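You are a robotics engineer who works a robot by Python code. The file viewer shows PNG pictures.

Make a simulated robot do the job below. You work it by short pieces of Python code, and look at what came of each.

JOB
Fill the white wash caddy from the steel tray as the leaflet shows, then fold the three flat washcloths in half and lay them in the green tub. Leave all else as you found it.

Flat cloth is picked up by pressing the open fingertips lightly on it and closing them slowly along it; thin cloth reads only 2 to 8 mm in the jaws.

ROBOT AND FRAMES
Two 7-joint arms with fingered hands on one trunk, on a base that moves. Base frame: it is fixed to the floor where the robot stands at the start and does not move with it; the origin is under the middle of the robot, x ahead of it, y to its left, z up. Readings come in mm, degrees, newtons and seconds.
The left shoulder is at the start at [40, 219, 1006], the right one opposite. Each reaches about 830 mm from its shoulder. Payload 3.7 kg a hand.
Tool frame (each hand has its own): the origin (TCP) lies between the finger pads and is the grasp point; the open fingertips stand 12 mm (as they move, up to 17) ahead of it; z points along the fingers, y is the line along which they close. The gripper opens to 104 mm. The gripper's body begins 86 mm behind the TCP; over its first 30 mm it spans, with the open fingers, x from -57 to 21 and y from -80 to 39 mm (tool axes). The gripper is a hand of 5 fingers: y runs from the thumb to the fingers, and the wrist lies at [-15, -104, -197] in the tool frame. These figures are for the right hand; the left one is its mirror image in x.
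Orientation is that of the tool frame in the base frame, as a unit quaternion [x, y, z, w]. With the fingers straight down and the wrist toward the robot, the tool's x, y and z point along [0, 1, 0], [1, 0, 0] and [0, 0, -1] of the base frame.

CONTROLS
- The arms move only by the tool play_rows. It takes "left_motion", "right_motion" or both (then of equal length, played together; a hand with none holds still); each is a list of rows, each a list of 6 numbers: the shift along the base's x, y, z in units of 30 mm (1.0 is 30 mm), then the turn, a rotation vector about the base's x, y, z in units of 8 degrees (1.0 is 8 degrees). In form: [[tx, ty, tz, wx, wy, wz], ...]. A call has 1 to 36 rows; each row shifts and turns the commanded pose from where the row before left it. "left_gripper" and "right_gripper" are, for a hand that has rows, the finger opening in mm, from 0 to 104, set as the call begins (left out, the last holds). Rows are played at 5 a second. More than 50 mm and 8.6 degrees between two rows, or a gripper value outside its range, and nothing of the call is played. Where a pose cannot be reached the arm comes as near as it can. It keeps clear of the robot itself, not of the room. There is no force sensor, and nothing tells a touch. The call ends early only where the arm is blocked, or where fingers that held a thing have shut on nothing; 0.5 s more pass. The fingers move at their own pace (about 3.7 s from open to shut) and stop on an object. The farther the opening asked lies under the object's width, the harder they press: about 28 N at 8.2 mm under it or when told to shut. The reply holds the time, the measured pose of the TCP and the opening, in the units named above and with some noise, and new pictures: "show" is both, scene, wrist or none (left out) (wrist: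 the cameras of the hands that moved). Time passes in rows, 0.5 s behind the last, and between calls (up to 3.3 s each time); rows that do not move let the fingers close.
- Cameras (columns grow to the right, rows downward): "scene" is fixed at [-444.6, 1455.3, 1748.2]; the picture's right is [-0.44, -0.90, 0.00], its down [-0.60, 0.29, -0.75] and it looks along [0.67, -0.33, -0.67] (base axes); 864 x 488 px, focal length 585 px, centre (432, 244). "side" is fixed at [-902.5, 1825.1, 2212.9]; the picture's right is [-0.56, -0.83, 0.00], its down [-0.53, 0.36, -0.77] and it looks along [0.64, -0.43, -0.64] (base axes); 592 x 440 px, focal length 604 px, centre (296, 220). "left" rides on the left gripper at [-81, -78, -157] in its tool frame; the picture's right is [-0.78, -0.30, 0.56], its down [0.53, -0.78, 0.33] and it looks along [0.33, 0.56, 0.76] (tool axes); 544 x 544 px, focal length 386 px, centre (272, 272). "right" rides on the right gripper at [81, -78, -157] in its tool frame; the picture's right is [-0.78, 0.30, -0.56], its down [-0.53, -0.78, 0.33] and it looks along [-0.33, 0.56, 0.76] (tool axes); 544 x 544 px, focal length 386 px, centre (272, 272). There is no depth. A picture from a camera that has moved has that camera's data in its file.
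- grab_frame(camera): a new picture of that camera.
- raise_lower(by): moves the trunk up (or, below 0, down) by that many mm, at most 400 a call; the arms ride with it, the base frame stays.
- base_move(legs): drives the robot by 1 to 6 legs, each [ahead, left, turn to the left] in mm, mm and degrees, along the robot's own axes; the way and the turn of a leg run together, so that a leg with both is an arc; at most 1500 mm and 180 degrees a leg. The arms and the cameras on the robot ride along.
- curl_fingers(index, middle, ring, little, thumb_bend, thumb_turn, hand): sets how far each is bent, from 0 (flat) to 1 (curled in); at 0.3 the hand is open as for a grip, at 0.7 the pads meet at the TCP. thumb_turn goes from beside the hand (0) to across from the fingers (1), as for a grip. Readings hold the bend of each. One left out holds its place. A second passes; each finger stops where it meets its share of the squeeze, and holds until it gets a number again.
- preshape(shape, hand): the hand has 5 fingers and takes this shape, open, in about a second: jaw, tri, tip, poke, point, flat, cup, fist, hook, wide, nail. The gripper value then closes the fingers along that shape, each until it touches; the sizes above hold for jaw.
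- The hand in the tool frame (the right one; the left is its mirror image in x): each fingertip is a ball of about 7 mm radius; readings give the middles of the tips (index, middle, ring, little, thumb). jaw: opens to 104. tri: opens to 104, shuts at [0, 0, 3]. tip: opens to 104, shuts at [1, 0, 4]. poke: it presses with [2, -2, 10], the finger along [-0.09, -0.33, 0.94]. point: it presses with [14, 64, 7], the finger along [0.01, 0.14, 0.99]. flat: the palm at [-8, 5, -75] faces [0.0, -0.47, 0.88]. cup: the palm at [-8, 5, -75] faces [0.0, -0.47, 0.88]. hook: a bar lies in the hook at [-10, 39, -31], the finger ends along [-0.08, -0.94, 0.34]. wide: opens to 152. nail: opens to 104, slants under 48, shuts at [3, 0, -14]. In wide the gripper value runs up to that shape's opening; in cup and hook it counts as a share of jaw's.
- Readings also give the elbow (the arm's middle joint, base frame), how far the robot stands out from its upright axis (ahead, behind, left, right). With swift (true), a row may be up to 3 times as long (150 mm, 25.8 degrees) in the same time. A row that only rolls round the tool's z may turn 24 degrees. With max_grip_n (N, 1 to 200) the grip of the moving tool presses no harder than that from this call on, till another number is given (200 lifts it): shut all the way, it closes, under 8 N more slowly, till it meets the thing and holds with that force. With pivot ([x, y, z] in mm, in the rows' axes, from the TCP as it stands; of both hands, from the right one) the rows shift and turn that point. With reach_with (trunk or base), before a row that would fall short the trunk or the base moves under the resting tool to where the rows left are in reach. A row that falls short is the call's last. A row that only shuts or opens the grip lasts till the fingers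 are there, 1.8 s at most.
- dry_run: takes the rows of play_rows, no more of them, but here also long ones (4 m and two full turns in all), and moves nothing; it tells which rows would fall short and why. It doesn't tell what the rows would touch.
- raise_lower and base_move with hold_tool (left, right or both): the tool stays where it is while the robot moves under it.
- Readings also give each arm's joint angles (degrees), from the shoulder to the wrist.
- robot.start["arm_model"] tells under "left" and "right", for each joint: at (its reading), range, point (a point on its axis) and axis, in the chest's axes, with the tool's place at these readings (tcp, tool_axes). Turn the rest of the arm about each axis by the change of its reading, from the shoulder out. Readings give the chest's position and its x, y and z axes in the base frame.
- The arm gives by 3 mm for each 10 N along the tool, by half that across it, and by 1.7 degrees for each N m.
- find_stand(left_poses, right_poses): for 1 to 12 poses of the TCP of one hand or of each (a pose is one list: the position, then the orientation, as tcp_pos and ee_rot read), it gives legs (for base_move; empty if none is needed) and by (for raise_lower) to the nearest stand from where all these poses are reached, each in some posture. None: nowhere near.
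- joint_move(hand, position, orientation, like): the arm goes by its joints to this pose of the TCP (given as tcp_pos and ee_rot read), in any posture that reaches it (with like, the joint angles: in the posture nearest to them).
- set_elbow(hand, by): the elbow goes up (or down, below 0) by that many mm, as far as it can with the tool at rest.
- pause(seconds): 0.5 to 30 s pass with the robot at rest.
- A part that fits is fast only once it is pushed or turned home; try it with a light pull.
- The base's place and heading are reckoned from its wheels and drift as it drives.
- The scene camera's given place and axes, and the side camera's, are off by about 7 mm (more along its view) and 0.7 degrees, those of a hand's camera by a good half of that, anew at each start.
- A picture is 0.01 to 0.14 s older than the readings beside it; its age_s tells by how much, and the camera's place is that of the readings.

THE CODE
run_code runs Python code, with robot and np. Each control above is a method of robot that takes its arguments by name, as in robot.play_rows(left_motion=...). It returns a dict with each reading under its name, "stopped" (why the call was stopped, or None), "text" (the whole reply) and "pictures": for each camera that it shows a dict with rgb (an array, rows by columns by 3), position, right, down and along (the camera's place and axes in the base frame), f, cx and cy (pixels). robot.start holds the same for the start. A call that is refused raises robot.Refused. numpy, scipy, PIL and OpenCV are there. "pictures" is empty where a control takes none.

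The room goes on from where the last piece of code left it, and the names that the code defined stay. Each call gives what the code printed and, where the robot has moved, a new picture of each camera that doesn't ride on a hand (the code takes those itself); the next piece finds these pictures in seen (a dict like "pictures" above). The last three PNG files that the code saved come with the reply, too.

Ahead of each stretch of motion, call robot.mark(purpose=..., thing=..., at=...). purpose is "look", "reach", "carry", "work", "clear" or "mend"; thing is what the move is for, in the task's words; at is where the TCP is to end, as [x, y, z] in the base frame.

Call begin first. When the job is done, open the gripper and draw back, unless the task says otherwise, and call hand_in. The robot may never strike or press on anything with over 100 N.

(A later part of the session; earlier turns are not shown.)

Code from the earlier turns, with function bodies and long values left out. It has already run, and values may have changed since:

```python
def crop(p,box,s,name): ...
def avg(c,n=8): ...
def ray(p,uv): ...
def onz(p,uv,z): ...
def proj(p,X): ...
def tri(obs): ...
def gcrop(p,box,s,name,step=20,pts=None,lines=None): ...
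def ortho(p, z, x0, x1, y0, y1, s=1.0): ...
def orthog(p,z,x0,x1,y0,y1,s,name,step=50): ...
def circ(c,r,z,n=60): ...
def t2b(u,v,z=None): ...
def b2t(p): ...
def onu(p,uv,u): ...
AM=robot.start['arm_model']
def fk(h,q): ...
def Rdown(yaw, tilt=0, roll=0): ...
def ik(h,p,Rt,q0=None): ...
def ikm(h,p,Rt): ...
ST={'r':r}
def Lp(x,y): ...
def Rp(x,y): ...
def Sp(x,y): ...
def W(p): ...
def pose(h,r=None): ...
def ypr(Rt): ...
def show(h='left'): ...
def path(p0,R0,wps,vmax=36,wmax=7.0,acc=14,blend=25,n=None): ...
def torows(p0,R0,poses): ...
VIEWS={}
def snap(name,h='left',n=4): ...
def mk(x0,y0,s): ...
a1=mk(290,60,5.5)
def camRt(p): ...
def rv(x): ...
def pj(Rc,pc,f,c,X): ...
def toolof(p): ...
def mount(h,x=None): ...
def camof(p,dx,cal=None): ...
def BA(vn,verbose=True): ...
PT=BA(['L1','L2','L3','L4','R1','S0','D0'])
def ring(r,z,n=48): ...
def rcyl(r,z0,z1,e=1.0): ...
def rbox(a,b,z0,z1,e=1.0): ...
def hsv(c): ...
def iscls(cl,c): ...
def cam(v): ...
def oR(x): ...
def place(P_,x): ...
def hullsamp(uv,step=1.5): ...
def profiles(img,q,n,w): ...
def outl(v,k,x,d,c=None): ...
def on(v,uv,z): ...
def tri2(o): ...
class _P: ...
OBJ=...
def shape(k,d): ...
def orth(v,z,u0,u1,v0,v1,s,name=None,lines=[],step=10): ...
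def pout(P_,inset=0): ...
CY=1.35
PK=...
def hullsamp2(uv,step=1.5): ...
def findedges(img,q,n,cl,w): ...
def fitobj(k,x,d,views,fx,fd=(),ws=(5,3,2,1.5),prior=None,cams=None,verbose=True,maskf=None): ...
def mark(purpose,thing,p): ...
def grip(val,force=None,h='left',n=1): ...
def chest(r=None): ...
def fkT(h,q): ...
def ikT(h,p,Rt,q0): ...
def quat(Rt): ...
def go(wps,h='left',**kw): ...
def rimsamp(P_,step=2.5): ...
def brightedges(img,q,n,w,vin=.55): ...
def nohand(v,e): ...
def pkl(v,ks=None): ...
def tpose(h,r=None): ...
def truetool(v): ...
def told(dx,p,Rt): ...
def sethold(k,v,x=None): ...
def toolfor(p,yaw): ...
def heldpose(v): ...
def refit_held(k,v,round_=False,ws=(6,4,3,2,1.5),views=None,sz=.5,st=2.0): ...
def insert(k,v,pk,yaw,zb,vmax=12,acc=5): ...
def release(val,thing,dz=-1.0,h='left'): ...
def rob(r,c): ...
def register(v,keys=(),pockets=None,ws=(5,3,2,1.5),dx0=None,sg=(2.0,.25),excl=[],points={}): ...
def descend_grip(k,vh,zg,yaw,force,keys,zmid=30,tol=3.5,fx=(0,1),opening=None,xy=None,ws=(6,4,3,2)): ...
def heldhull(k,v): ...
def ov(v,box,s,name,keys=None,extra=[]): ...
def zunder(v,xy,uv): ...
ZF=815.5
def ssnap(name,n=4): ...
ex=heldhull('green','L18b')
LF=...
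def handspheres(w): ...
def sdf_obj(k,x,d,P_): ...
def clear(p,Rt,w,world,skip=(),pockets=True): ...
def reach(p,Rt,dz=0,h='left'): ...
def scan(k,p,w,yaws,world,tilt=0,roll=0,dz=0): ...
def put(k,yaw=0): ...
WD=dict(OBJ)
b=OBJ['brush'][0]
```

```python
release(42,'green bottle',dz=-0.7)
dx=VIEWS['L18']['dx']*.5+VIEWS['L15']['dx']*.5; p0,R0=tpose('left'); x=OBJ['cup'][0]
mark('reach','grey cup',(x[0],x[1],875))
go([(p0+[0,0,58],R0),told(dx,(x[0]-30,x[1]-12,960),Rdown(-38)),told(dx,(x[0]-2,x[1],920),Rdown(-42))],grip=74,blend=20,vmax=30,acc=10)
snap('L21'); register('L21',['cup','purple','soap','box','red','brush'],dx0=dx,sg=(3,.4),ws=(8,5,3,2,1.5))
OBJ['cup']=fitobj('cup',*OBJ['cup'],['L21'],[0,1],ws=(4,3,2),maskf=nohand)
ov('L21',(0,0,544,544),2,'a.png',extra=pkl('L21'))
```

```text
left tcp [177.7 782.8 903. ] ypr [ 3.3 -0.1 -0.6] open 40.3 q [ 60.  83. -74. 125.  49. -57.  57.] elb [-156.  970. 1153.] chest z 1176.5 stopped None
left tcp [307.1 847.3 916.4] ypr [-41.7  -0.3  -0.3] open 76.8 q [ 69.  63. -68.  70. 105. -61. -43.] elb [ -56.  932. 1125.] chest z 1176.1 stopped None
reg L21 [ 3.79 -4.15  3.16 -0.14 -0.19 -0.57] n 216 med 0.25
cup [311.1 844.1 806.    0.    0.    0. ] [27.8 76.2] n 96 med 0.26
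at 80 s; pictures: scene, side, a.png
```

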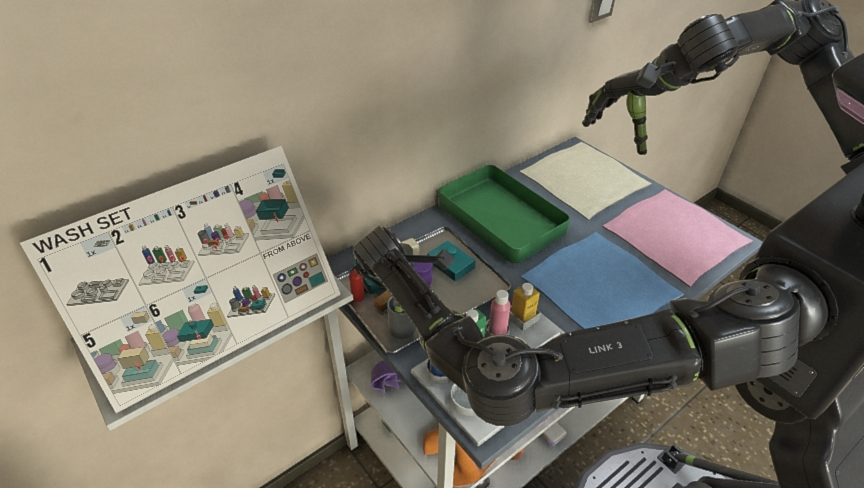

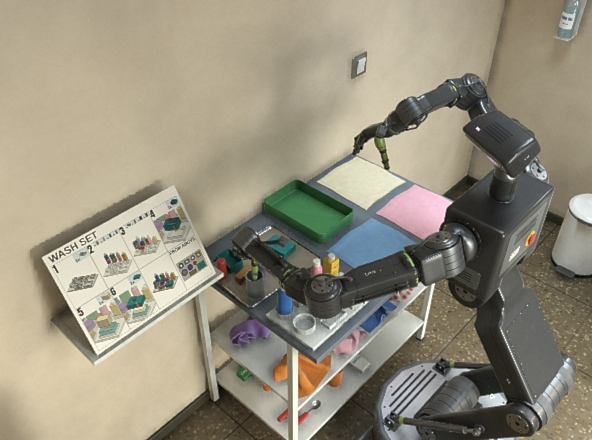

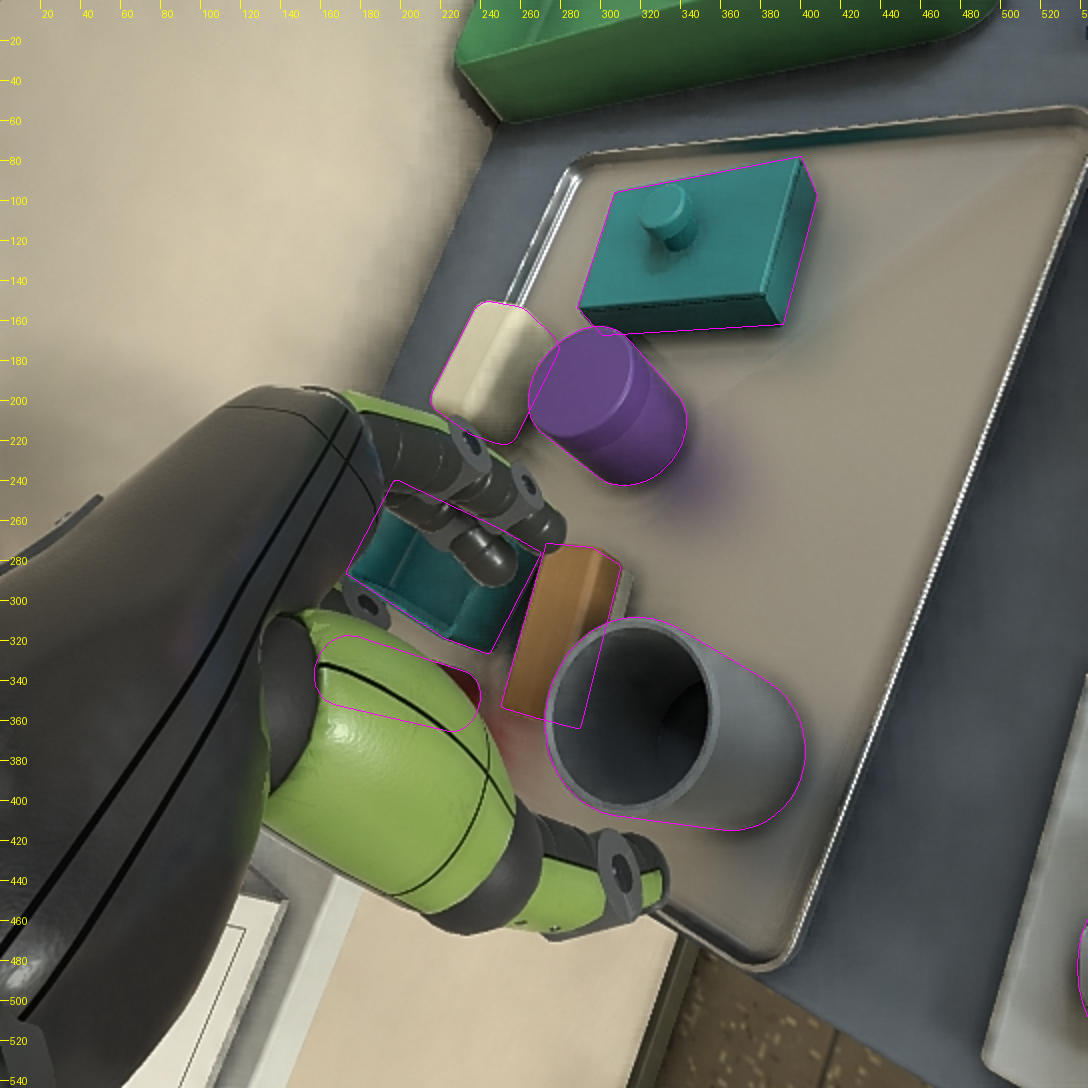

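```python
_fitobj=fitobj
def fitobj(k,*a,**kw):
    if k=='cup' and 'maskf' not in kw: kw['maskf']=nohand
    return _fitobj(k,*a,**kw)
v=descend_grip('cup','L21',873,-43,10,['cup','purple','soap','brush'],zmid=22,ws=(4,3,2))
ov(v,(180,200,544,544),3,'a.png')
```

```text
left tcp [307.4 848.8 869.6] ypr [-42.7  -0.4  -0. ] open 76.8 q [ 63.  61. -68.  66. 106. -57. -49.] elb [ -52.  925. 1107.] chest z 1176.1 stopped None
reg L21a [ 3.78 -4.73  3.34 -0.15 -0.18 -0.5 ] n 162 med 0.25
cup [311.2 844.2 806.    0.    0.    0. ] [27.8 76.2] n 49 med 0.03
in tool [ 0.1 -0.2  0. ]
left tcp [307.2 848.9 869.6] ypr [-42.6  -0.5   0. ] open 46.9 q [ 63.  61. -68.  66. 106. -57. -49.] elb [ -52.  925. 1107.] chest z 1176.1 stopped None
[[-9.0, 25.7, 4.1], [8.0, 27.7, 3.6], [25.2, -7.0, -60.3], [36.3, -6.9, -66.5], [-0.5, -37.3, 2.5]]
cup [308.1 847.6 806.    0.    0.    0. ] [27.8 76.2] n 61 med 0.26
hold [ 0.5 -4.3 66.9]
at 84 s; pictures: scene, side, a.png
```

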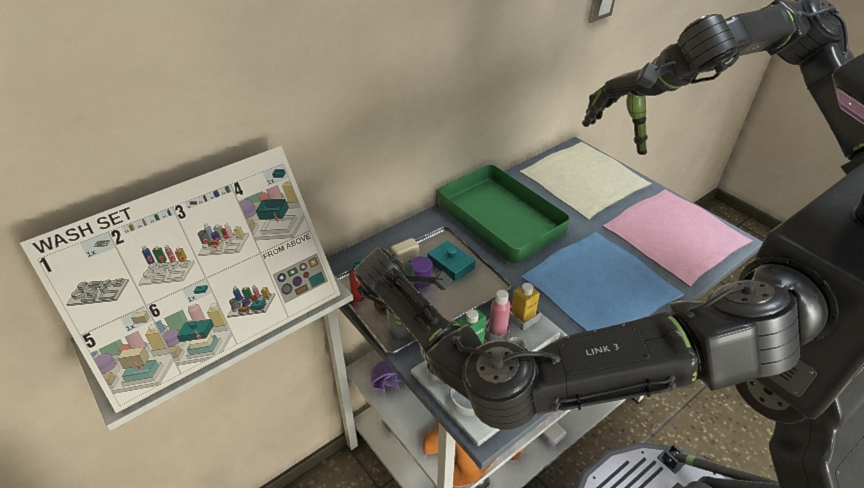

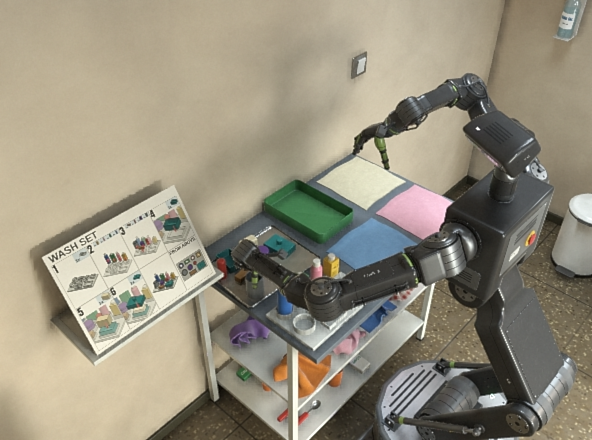

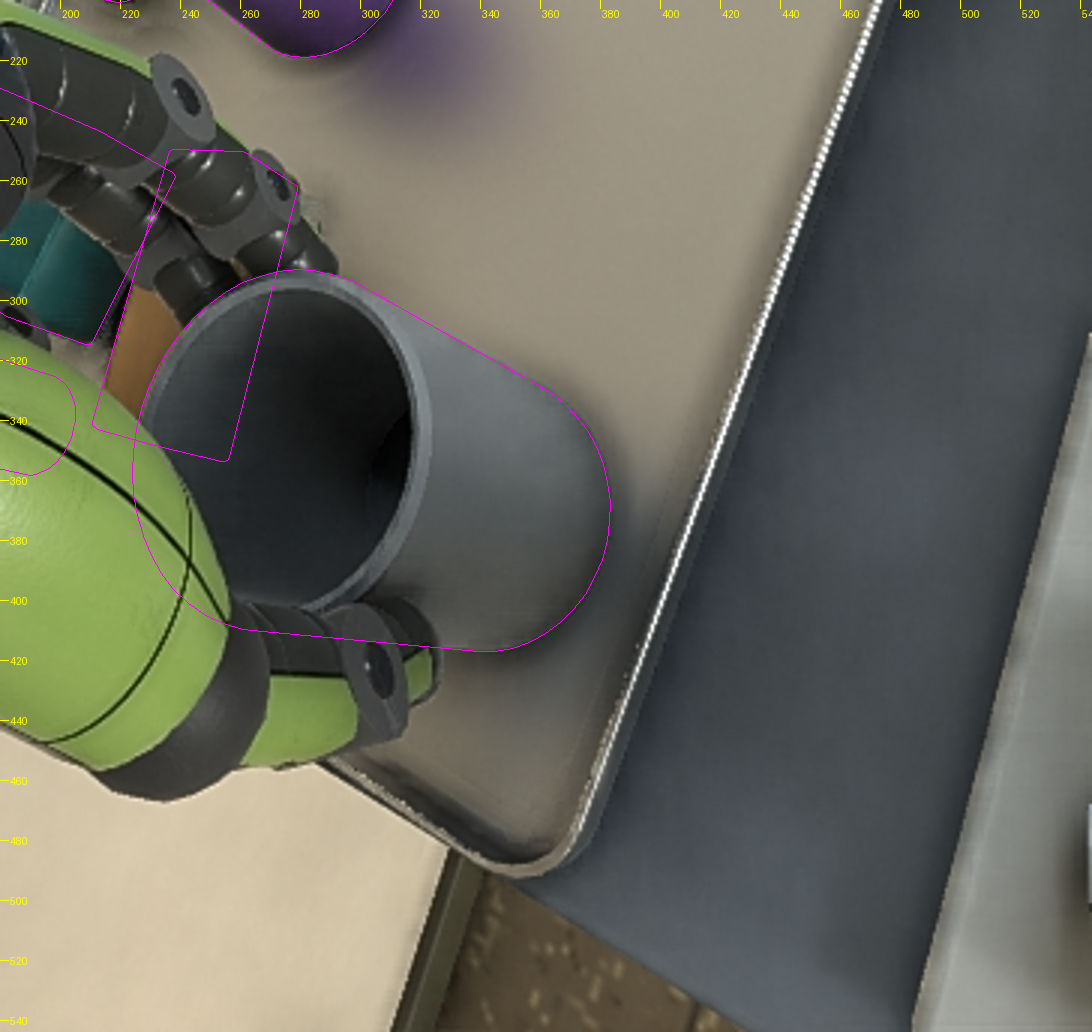

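```python
def sweep(wps,w,held=None,skip=(),start=None,**kw):
    p0,R0=start or ST['true']; kw=dict(kw); kw['n']=60; worst=[('',99,None),('',99,None)]
    for p,Rt in path(p0,R0,wps,**kw):
        k,c=clear(p,Rt,w,OBJ,list(skip)+[held])
        if c<worst[0][1]: worst[0]=(k,c,p.round(0))
        if held:
            hp,hR=ST['hold']; X=(np.asarray(shape(held,OBJ[held][1])[0][1])[::3]@hR.T+hp)@Rt.T+p
            for k,(x,d) in OBJ.items():
                if k!=held and k not in skip:
                    c=round(float(sdf_obj(k,x,d,X).min()),1)
                    if c<worst[1][1]: worst[1]=(k,c,p.round(0))
    print('sweep hand',worst[0],'load',worst[1]); return min(worst[0][1],worst[1][1])
def gotrue(wps,dxa,dxb,**kw):
    n=len(wps); return go([told(dxa+(dxb-dxa)*i/max(n-1,1),*w) for i,w in enumerate(wps)],**kw)
ST['true']=truetool('L21b'); p0,R0=ST['true']; dx=VIEWS['L21b']['dx']; dxc=VIEWS['L17']['dx']
pk=PK['cup']; tp,tR=toolfor((pk[0],pk[1],846),1); 
wps=[(p0+[-15,0,110],R0),(np.array([235,851,1038.]),tR),(np.array([105,851,1038.]),tR),(tp+[-3,0,80],tR),(tp,tR)]
kw=dict(vmax=34,acc=9,blend=25)
if sweep(wps,47,'cup',**kw)>6:
    mark('carry','grey cup',tp-[0,0,30]); gotrue(wps,dx,dxc,**kw)
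    snap('L22'); ex=heldhull('cup','L21b'); register('L22',['green','blue','pink','talc'],pockets=['purple','red','brush','box'],dx0=dxc,excl=ex,sg=(2,.3))
    ssnap('S4'); x=refit_held('cup','L22',round_=True,sz=1.5,ws=(4,3,2,1.5))
    ov('L22',(140,100,544,544),3,'a.png',extra=pkl('L22')); ov('S4',(400,300,560,440),5,'b.png',extra=pkl('S4'))
```

```text
sweep hand ('blue', 18.5, array([100., 844., 913.])) load ('blue', 27.6, array([ 219.,  851., 1037.]))
left tcp [ 96.1 848.6 910.7] ypr [-41.5  -0.6  -0.2] open 46.6 q [ 66. 102. -83. 115. 112. -43. -41.] elb [-248.  974. 1196.] chest z 1175.4 stopped None
reg L22 [ 2.76 -4.39  1.68 -0.1  -0.39 -0.69] n 417 med 0.42
cup [ 94.3 846.8 845.9   1.   -1.    0.4] [27.8 76.2] n 117 med 0.02
pred [ 95.7 847.7 845.5   1.   -0.    0. ]
hold [-1.1 -4.8 66.5]
at 88 s; pictures: scene, side, a.png, b.png
```

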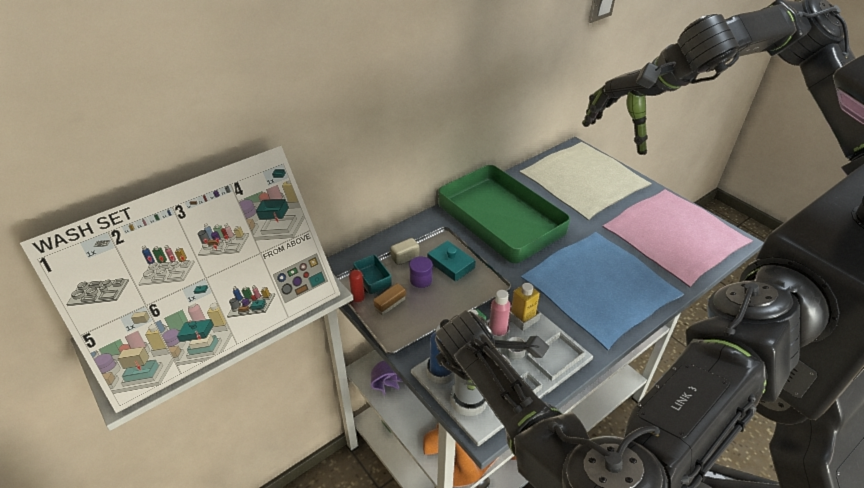

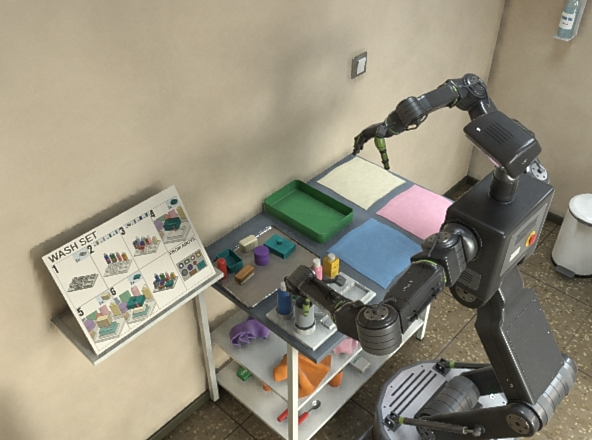

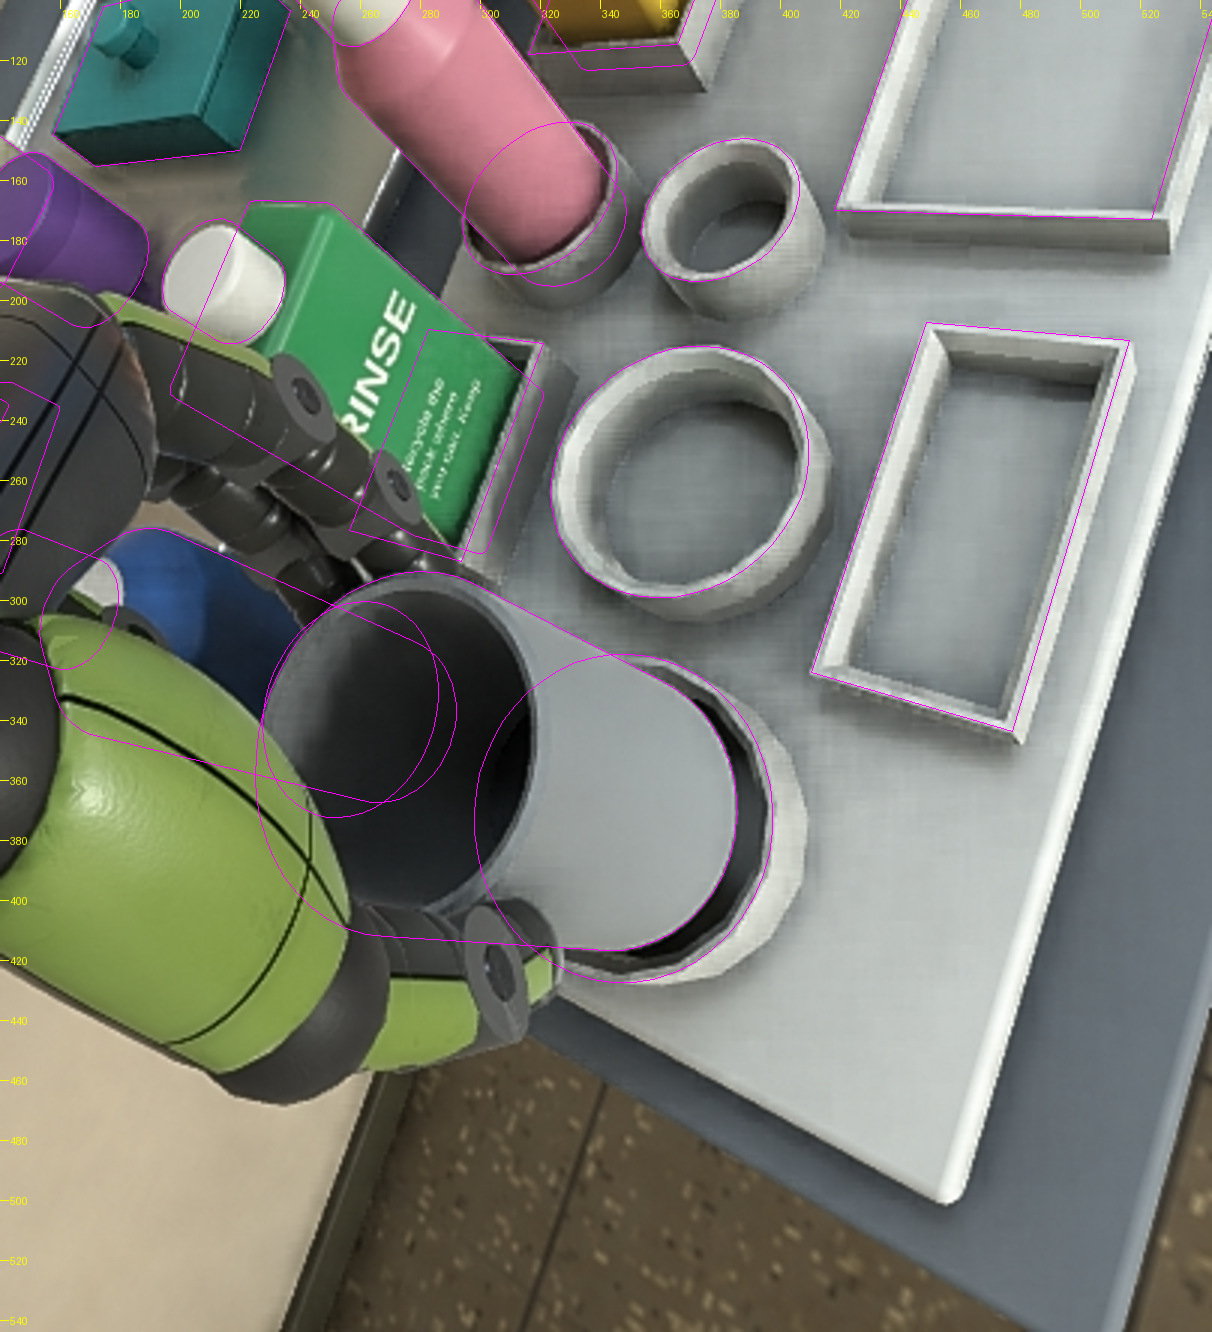

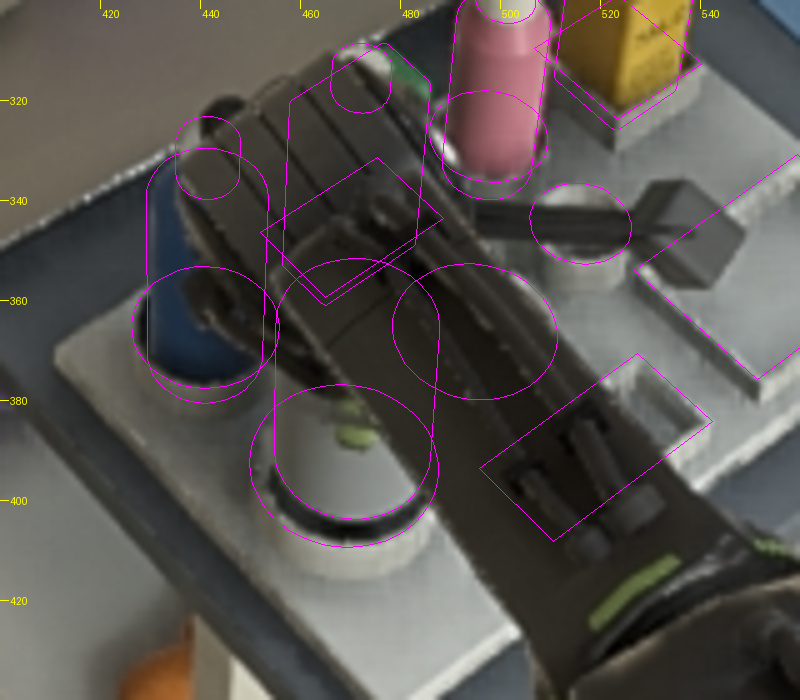

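```python
def insert(k,v,pk,yaw,zb,vmax=12,acc=4):
    dx=VIEWS[v]['dx']; x=OBJ[k][0]; z1=min(x[2]-1,max(pk[2]+4,x[2]-4))
    a,Ra=toolfor((pk[0],pk[1],z1),yaw); b,_=toolfor((pk[0],pk[1],zb),yaw)
    return go([told(dx,a,Ra),told(dx,b,Ra)],vmax=vmax,acc=acc,blend=1)
insert('cup','L22',PK['cup'],1,ZF+.3)
snap('L23'); register('L23',['green','pink'],pockets=['purple','red','brush','box'],dx0=VIEWS['L22']['dx'],excl=ex,sg=(1.5,.3))
OBJ['cup']=(heldpose('L23'),OBJ['cup'][1]); print(OBJ['cup'][0].round(1))
ov('L23',(140,100,544,544),3,'a.png',extra=pkl('L23'))
```

```text
left tcp [ 99.  848.4 880.7] ypr [-41.5  -0.8   0.7] open 46.2 q [ 64.  99. -86. 113. 109. -37. -42.] elb [-237.  974. 1192.] chest z 1175.4 stopped None
reg L23 [ 3.01 -5.12  2.37  0.3  -0.42 -0.45] n 412 med 0.31
[ 97.9 847.1 816.6   1.2   0.3  -0.1]
at 89 s; pictures: scene, side, a.png
```

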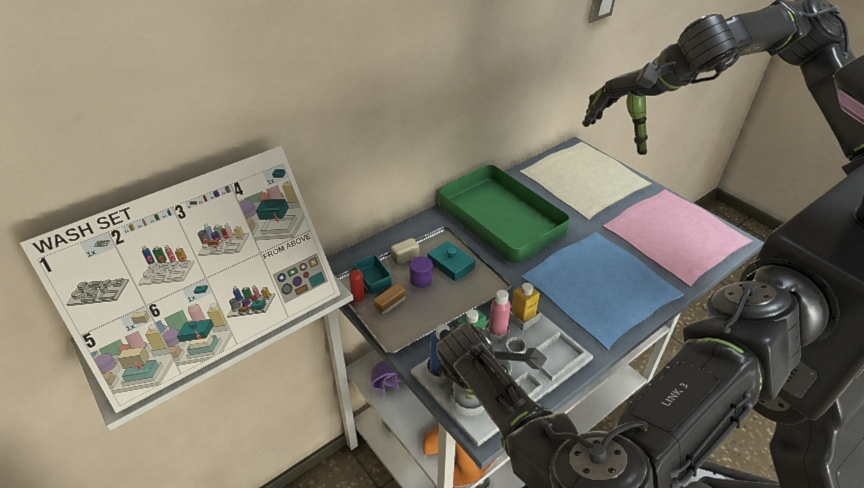

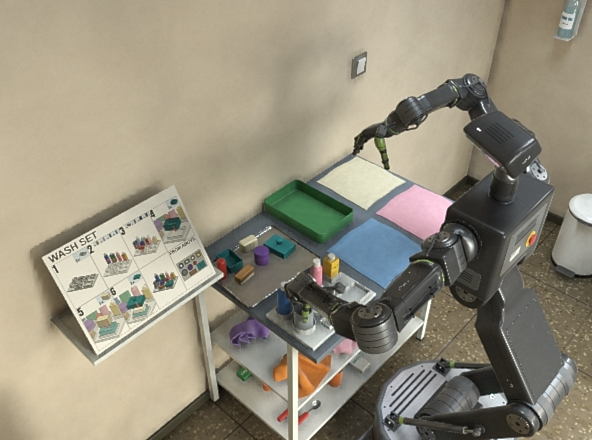

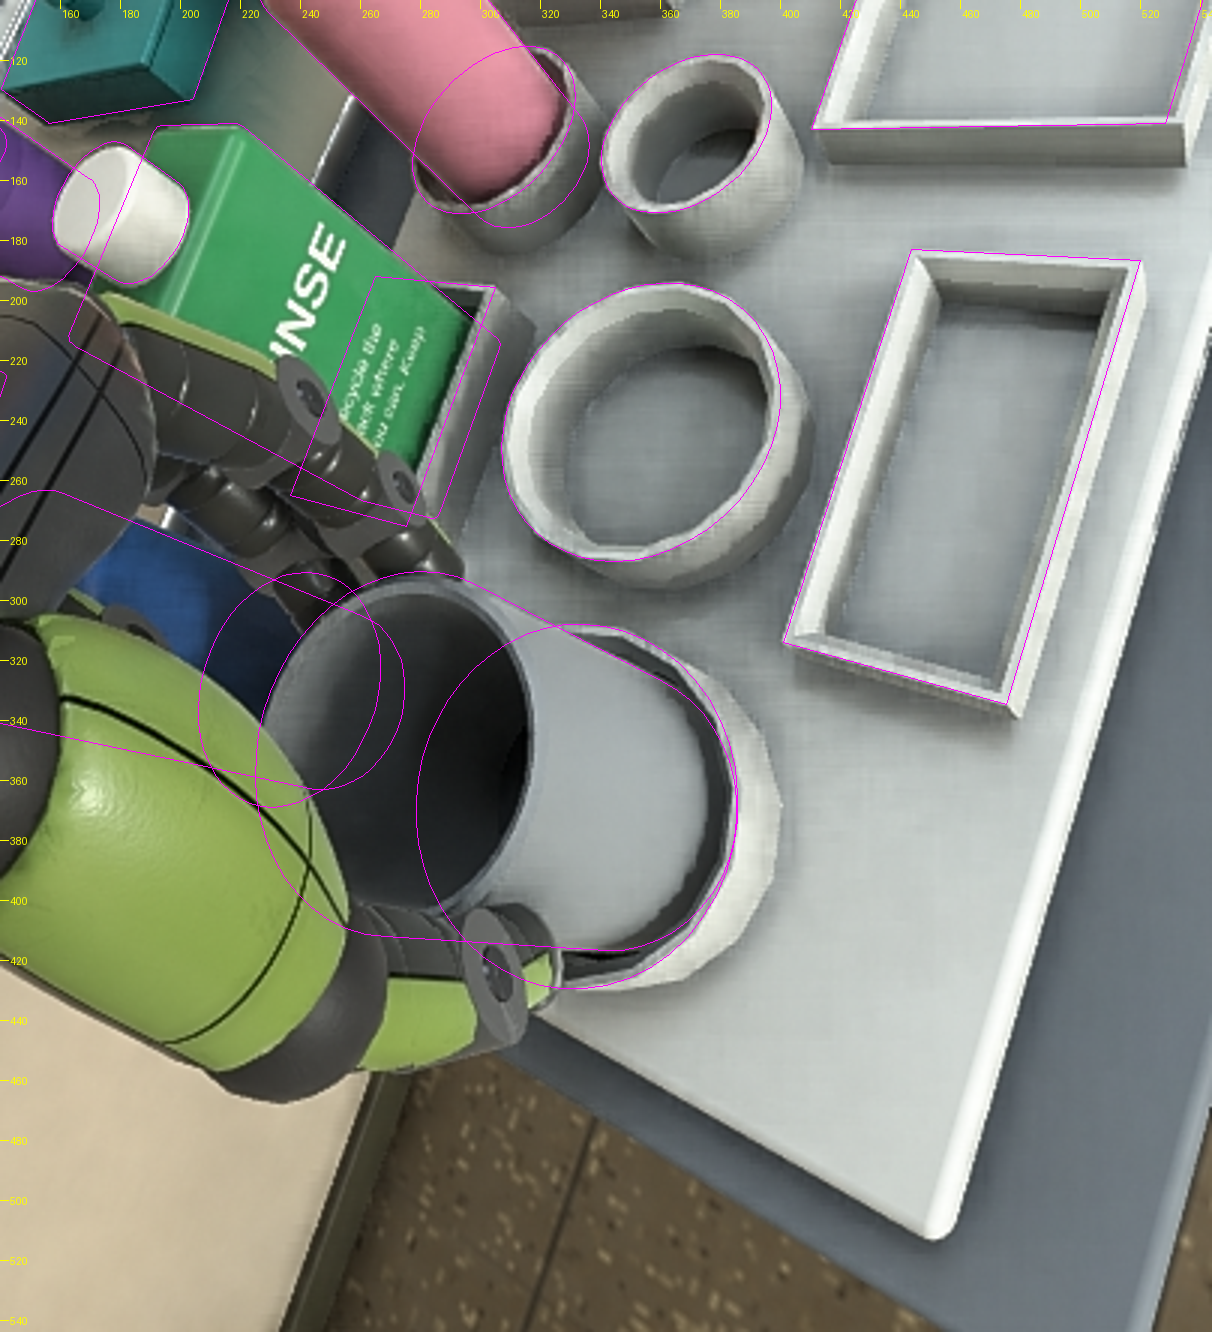

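```python
release(76,'grey cup',dz=-0.7)
OBJ['cup']=(np.array([97.6,847.4,816,0,0,0]),OBJ['cup'][1])
r=robot.raise_lower(by=45); ST['r']=r; show()
def now(dx):
    pt,Rt=tpose('left'); ST['true']=(pt+dx[:3],rv(dx[3:])@Rt); return ST['true']
dxc=VIEWS['L23']['dx']; dx=VIEWS['L21']['dx']; p0,R0=now(dxc); x=OBJ['brush'][0]
RB=Rdown(x[3],5)
mark('reach','nail brush',(x[0],x[1],836))
wps=[(p0+[0,0,42],R0),(np.array([250,835,972.]),Rdown(-10,3)),(np.array([x[0]-12,x[1]-5,915.]),RB),(np.array([x[0]-6,x[1]-5,885.]),RB)]
kw=dict(vmax=34,acc=10,blend=22)
if sweep(wps,70,**kw)>3:
    gotrue(wps,dxc,dx,grip=60,**kw)
    snap('L24'); register('L24',['purple','soap','box','red','brush'],pockets=[],dx0=dx,sg=(3,.4),ws=(8,5,3,2,1.5))
    print(fitobj('brush',*OBJ['brush'],['L24'],[0,1,3],ws=(4,3,2),maskf=nohand)[0])
    ov('L24',(140,100,544,544),3,'a.png')
```

```text
left tcp [ 98.8 848.  880.6] ypr [-41.5  -0.7   0.8] open 78.5 q [ 64. 100. -86. 114. 110. -37. -42.] elb [-238.  974. 1192.] chest z 1175.4 stopped None
left tcp [ 99.3 849.2 925.1] ypr [-41.5  -0.7   0.7] open 78.1 q [ 66. 100. -88. 113. 109. -37. -42.] elb [-238.  974. 1235.] chest z 1221.0 stopped None
sweep hand ('blue', 15.3, array([204., 838., 971.])) load ('', 99, None)
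left tcp [371.7 826.2 882.1] ypr [9.5 4.7 0.3] open 59.6 q [ 65.  54. -79.  76.  49. -44.  46.] elb [ -25.  904. 1140.] chest z 1221.2 stopped None
reg L24 [ 2.97 -5.39  4.41 -0.4  -0.17 -0.38] n 329 med 0.29
brush [379.8 828.3 806.    7.8   0.    0. ] [23.9 67.6  9.4 32.7] n 144 med 0.06
[379.81794585 828.30351994 806.           7.83947822   0.           0.        ]
at 95 s; pictures: scene, side, a.png
```

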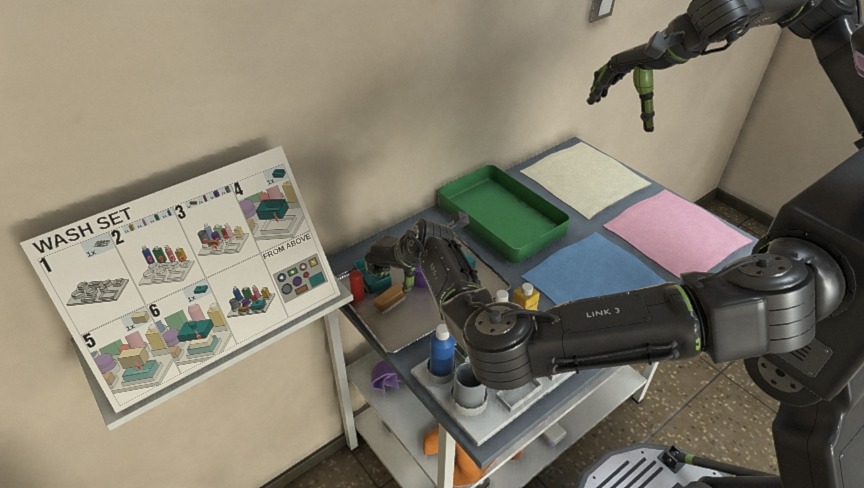

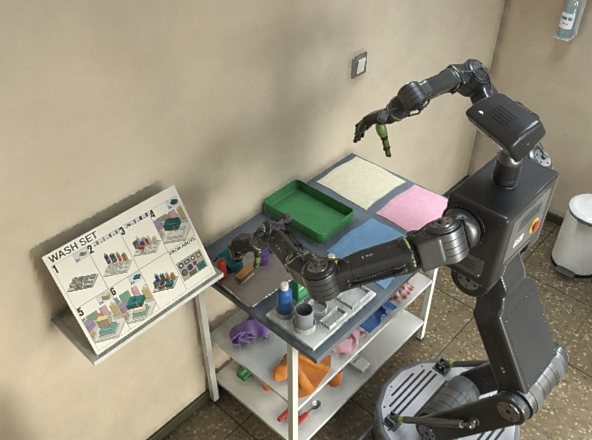

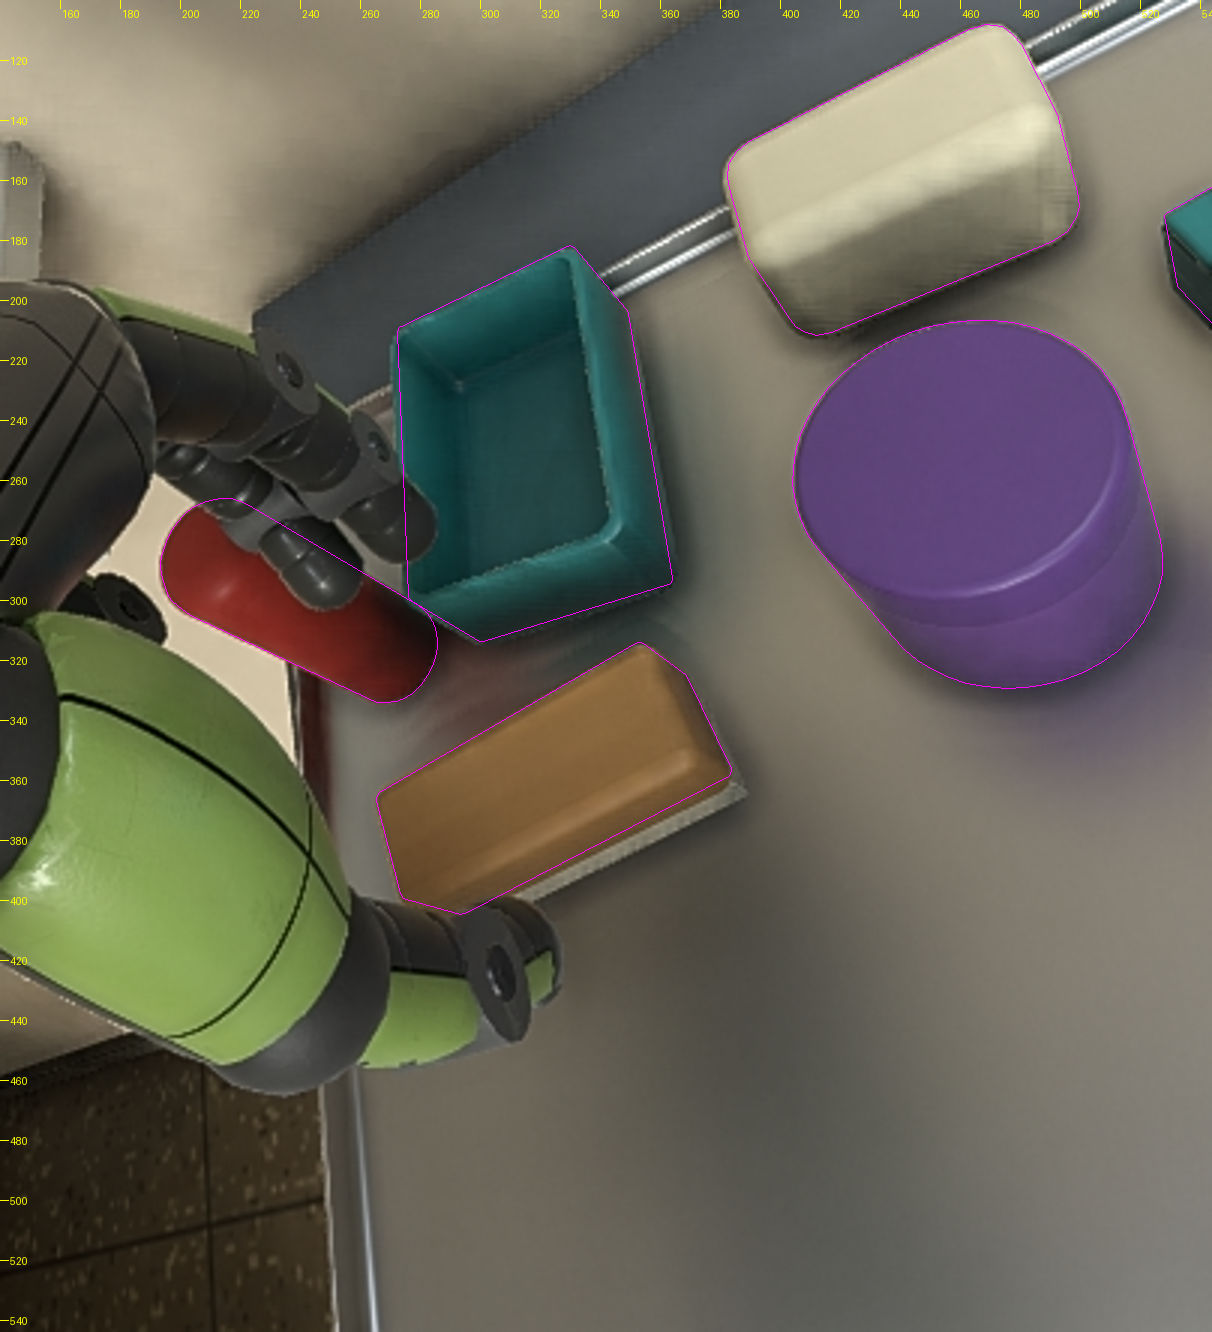

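```python
_shape2=shape
def shape(k,d):
    if k=='brush': return [(k,rbox(d[0],d[1],d[2],d[3],2.8))]
    return _shape2(k,d)
OBJ['brush']=fitobj('brush',[380,828.3,806,8.2,0,0],[26.6,69,12,32.5],['L15','L16','L18b','L19','L21','L21a','L24','S4','S3'],[0,1,3],range(4),ws=(3,2,1.5),maskf=nohand)
x=OBJ['brush'][0]; c=x[:2]-5*np.array([-np.sin(np.radians(x[3])),np.cos(np.radians(x[3]))]); RB=Rdown(x[3],5)
print(clear(np.r_[c,835.5],RB,37,OBJ,['brush']))
ov('L24',(240,280,420,420),6,'b.png',['brush','box'])
v=descend_grip('brush','L24',835.5,RB,10,['purple','box','soap'],zmid=22,fx=(0,1,3),opening=36,xy=c,ws=(4,3,2),tol=2.5)
ov(v,(180,200,544,544),3,'a.png')
```

```text
brush [380.2 828.  806.    8.3   0.    0. ] [27.1 68.6 11.6 33.2] n 566 med 0.23
('box', 4.4)
left tcp [377.4 828.6 830.5] ypr [8.8 4.9 0.6] open 34.5 q [ 62.  50. -81.  68.  46. -37.  47.] elb [ -15.  889. 1120.] chest z 1220.8 stopped None
reg L24a [ 3.3  -5.71  4.38 -0.35 -0.   -0.33] n 267 med 0.25
brush [381.7 828.3 806.    8.7   0.    0. ] [27.1 68.6 11.6 33.2] n 143 med 0.16
in tool [0.2 1.5 0.1]
left tcp [377.3 828.9 830.3] ypr [8.8 4.9 0.6] open 24.2 q [ 62.  50. -81.  68.  46. -37.  47.] elb [ -15.  889. 1120.] chest z 1220.8 stopped None
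[[-8.2, 18.2, 4.1], [8.5, 18.6, 4.4], [24.9, -6.8, -59.9], [35.6, -7.6, -66.1], [-0.2, -20.3, 3.9]]
brush [379.8 828.6 806.    6.7   0.    0. ] [27.1 68.6 11.6 33.2] n 116 med 0.23
hold [ 5.3 -2.7 28.6]
at 98 s; pictures: scene, side, b.png, a.png
```

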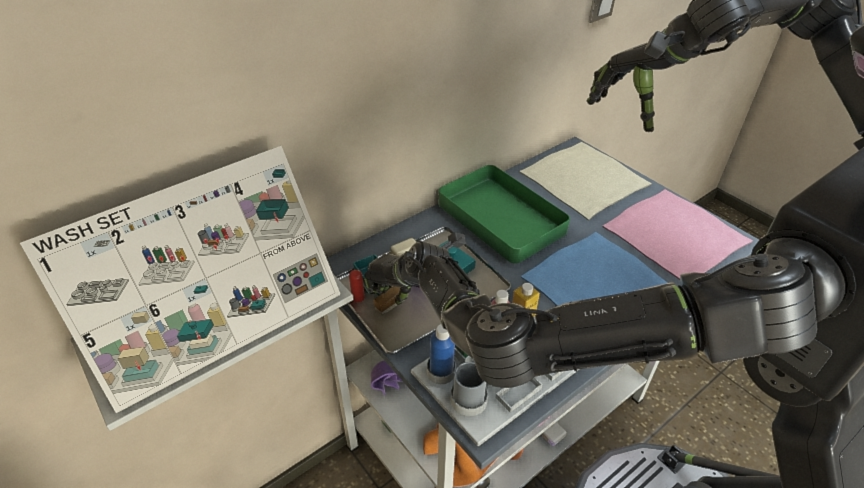

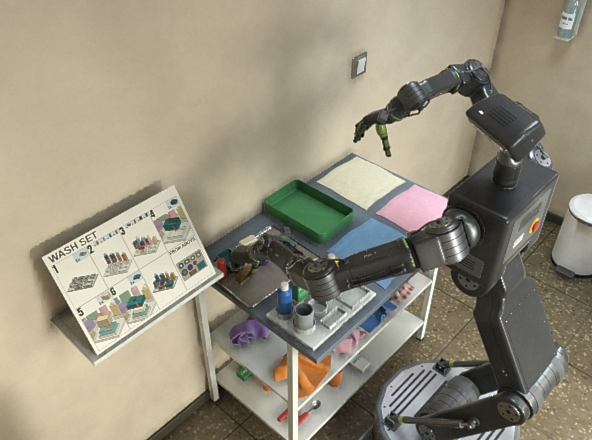

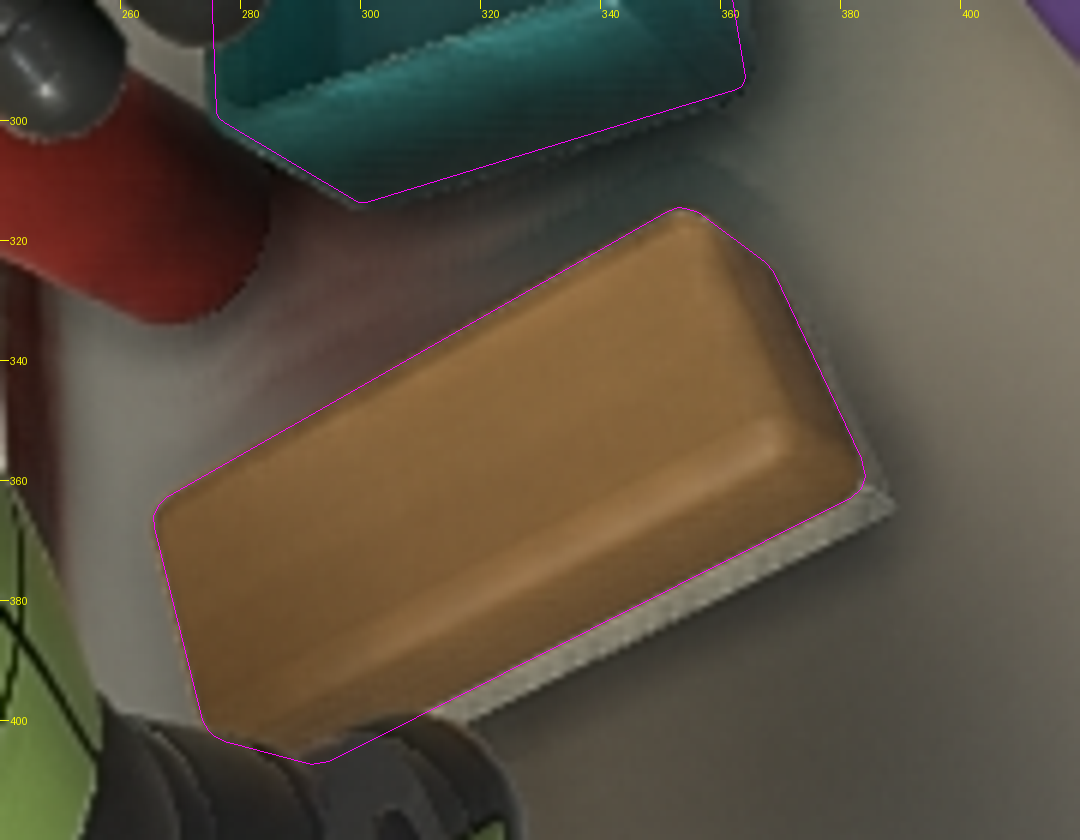

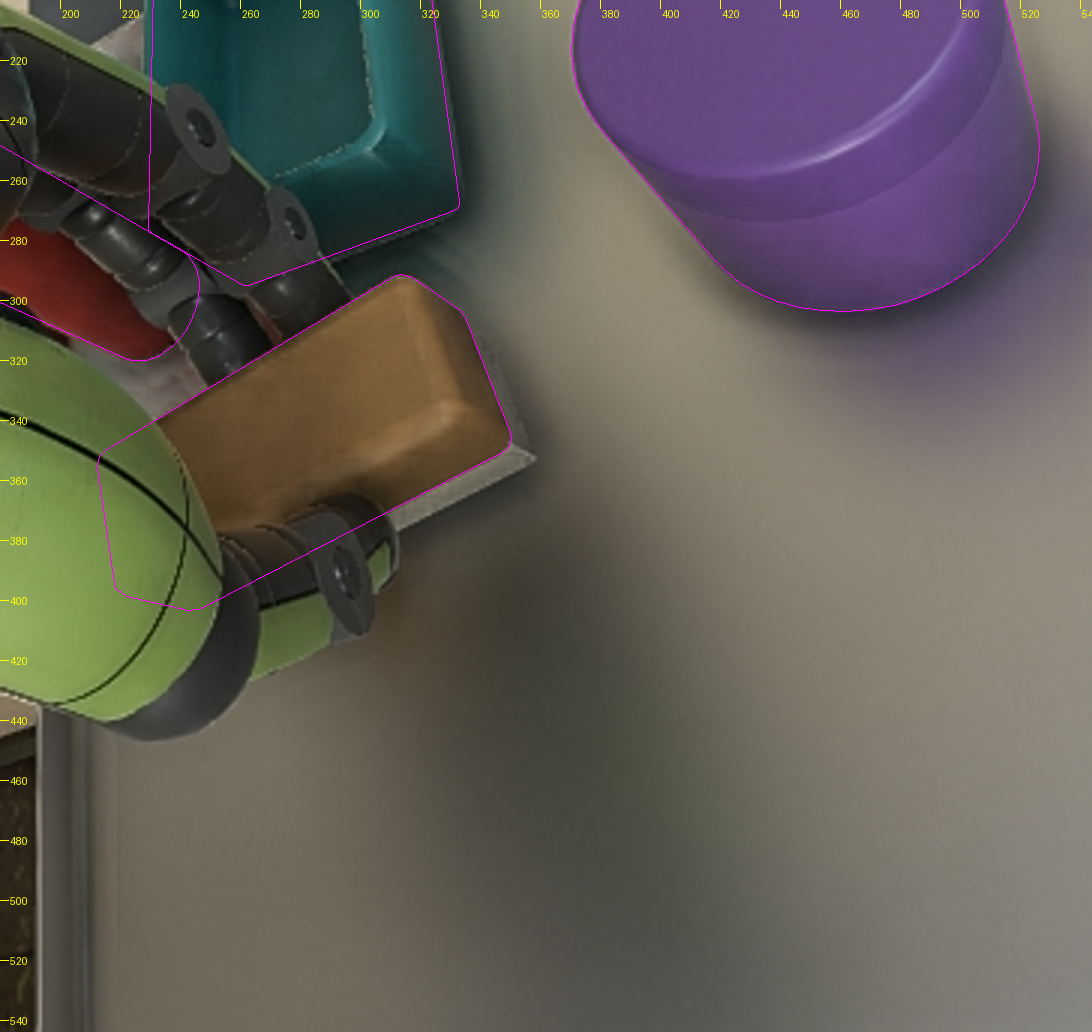

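```python
ST['true']=truetool('L24b'); p0,R0=ST['true']; dx=VIEWS['L24b']['dx']; dxc=VIEWS['L19']['dx']
pk=PK['brush']; tp,tR=toolfor((pk[0],pk[1],837),CY); print(tp.round(1),ypr(tR).round(1))
wps=[(p0+[-4,0,60],R0),(np.array([255,775,980.]),tR),(np.array([125,762,976.]),tR),(tp+[5,0,25],tR),(tp,tR)]
kw=dict(vmax=34,acc=8,blend=22)
if sweep(wps,25,'brush',**kw)>3:
    mark('carry','nail brush',tp-[0,0,21]); gotrue(wps,dx,dxc,**kw)
    snap('L25'); ex=heldhull('brush','L24b'); register('L25',['green','pink','talc'],pockets=['purple','red','brush','box'],dx0=dxc,excl=ex,sg=(2,.3))
    x=refit_held('brush','L25',sz=1,ws=(4,3,2,1.5),st=1)
    ov('L25',(140,100,544,544),3,'a.png',extra=pkl('L25'))
```

```text
[ 52.9 759.5 865.7] [3.2 4.9 0.3]
sweep hand ('box', 8.4, array([381., 823., 837.])) load ('cup', 22.1, array([ 75., 760., 913.]))
left tcp [ 50.4 763.  864.5] ypr [3.4 4.6 0.2] open 24.2 q [ 45.  92. -96. 141.  -3. -52.  94.] elb [-204.  976. 1214.] chest z 1221.2 stopped None
reg L25 [ 2.98 -5.83  2.83 -0.61 -0.36 -0.15] n 387 med 0.24
brush [ 53.1 762.1 838.6   2.   -0.7  -0.1] [27.1 68.6 11.6 33.2] n 117 med 0.21
pred [ 53.1 762.2 838.6   1.3  -0.7  -0.1]
hold [ 5.2 -2.7 28.6]
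at 102 s; pictures: scene, side, a.png
```

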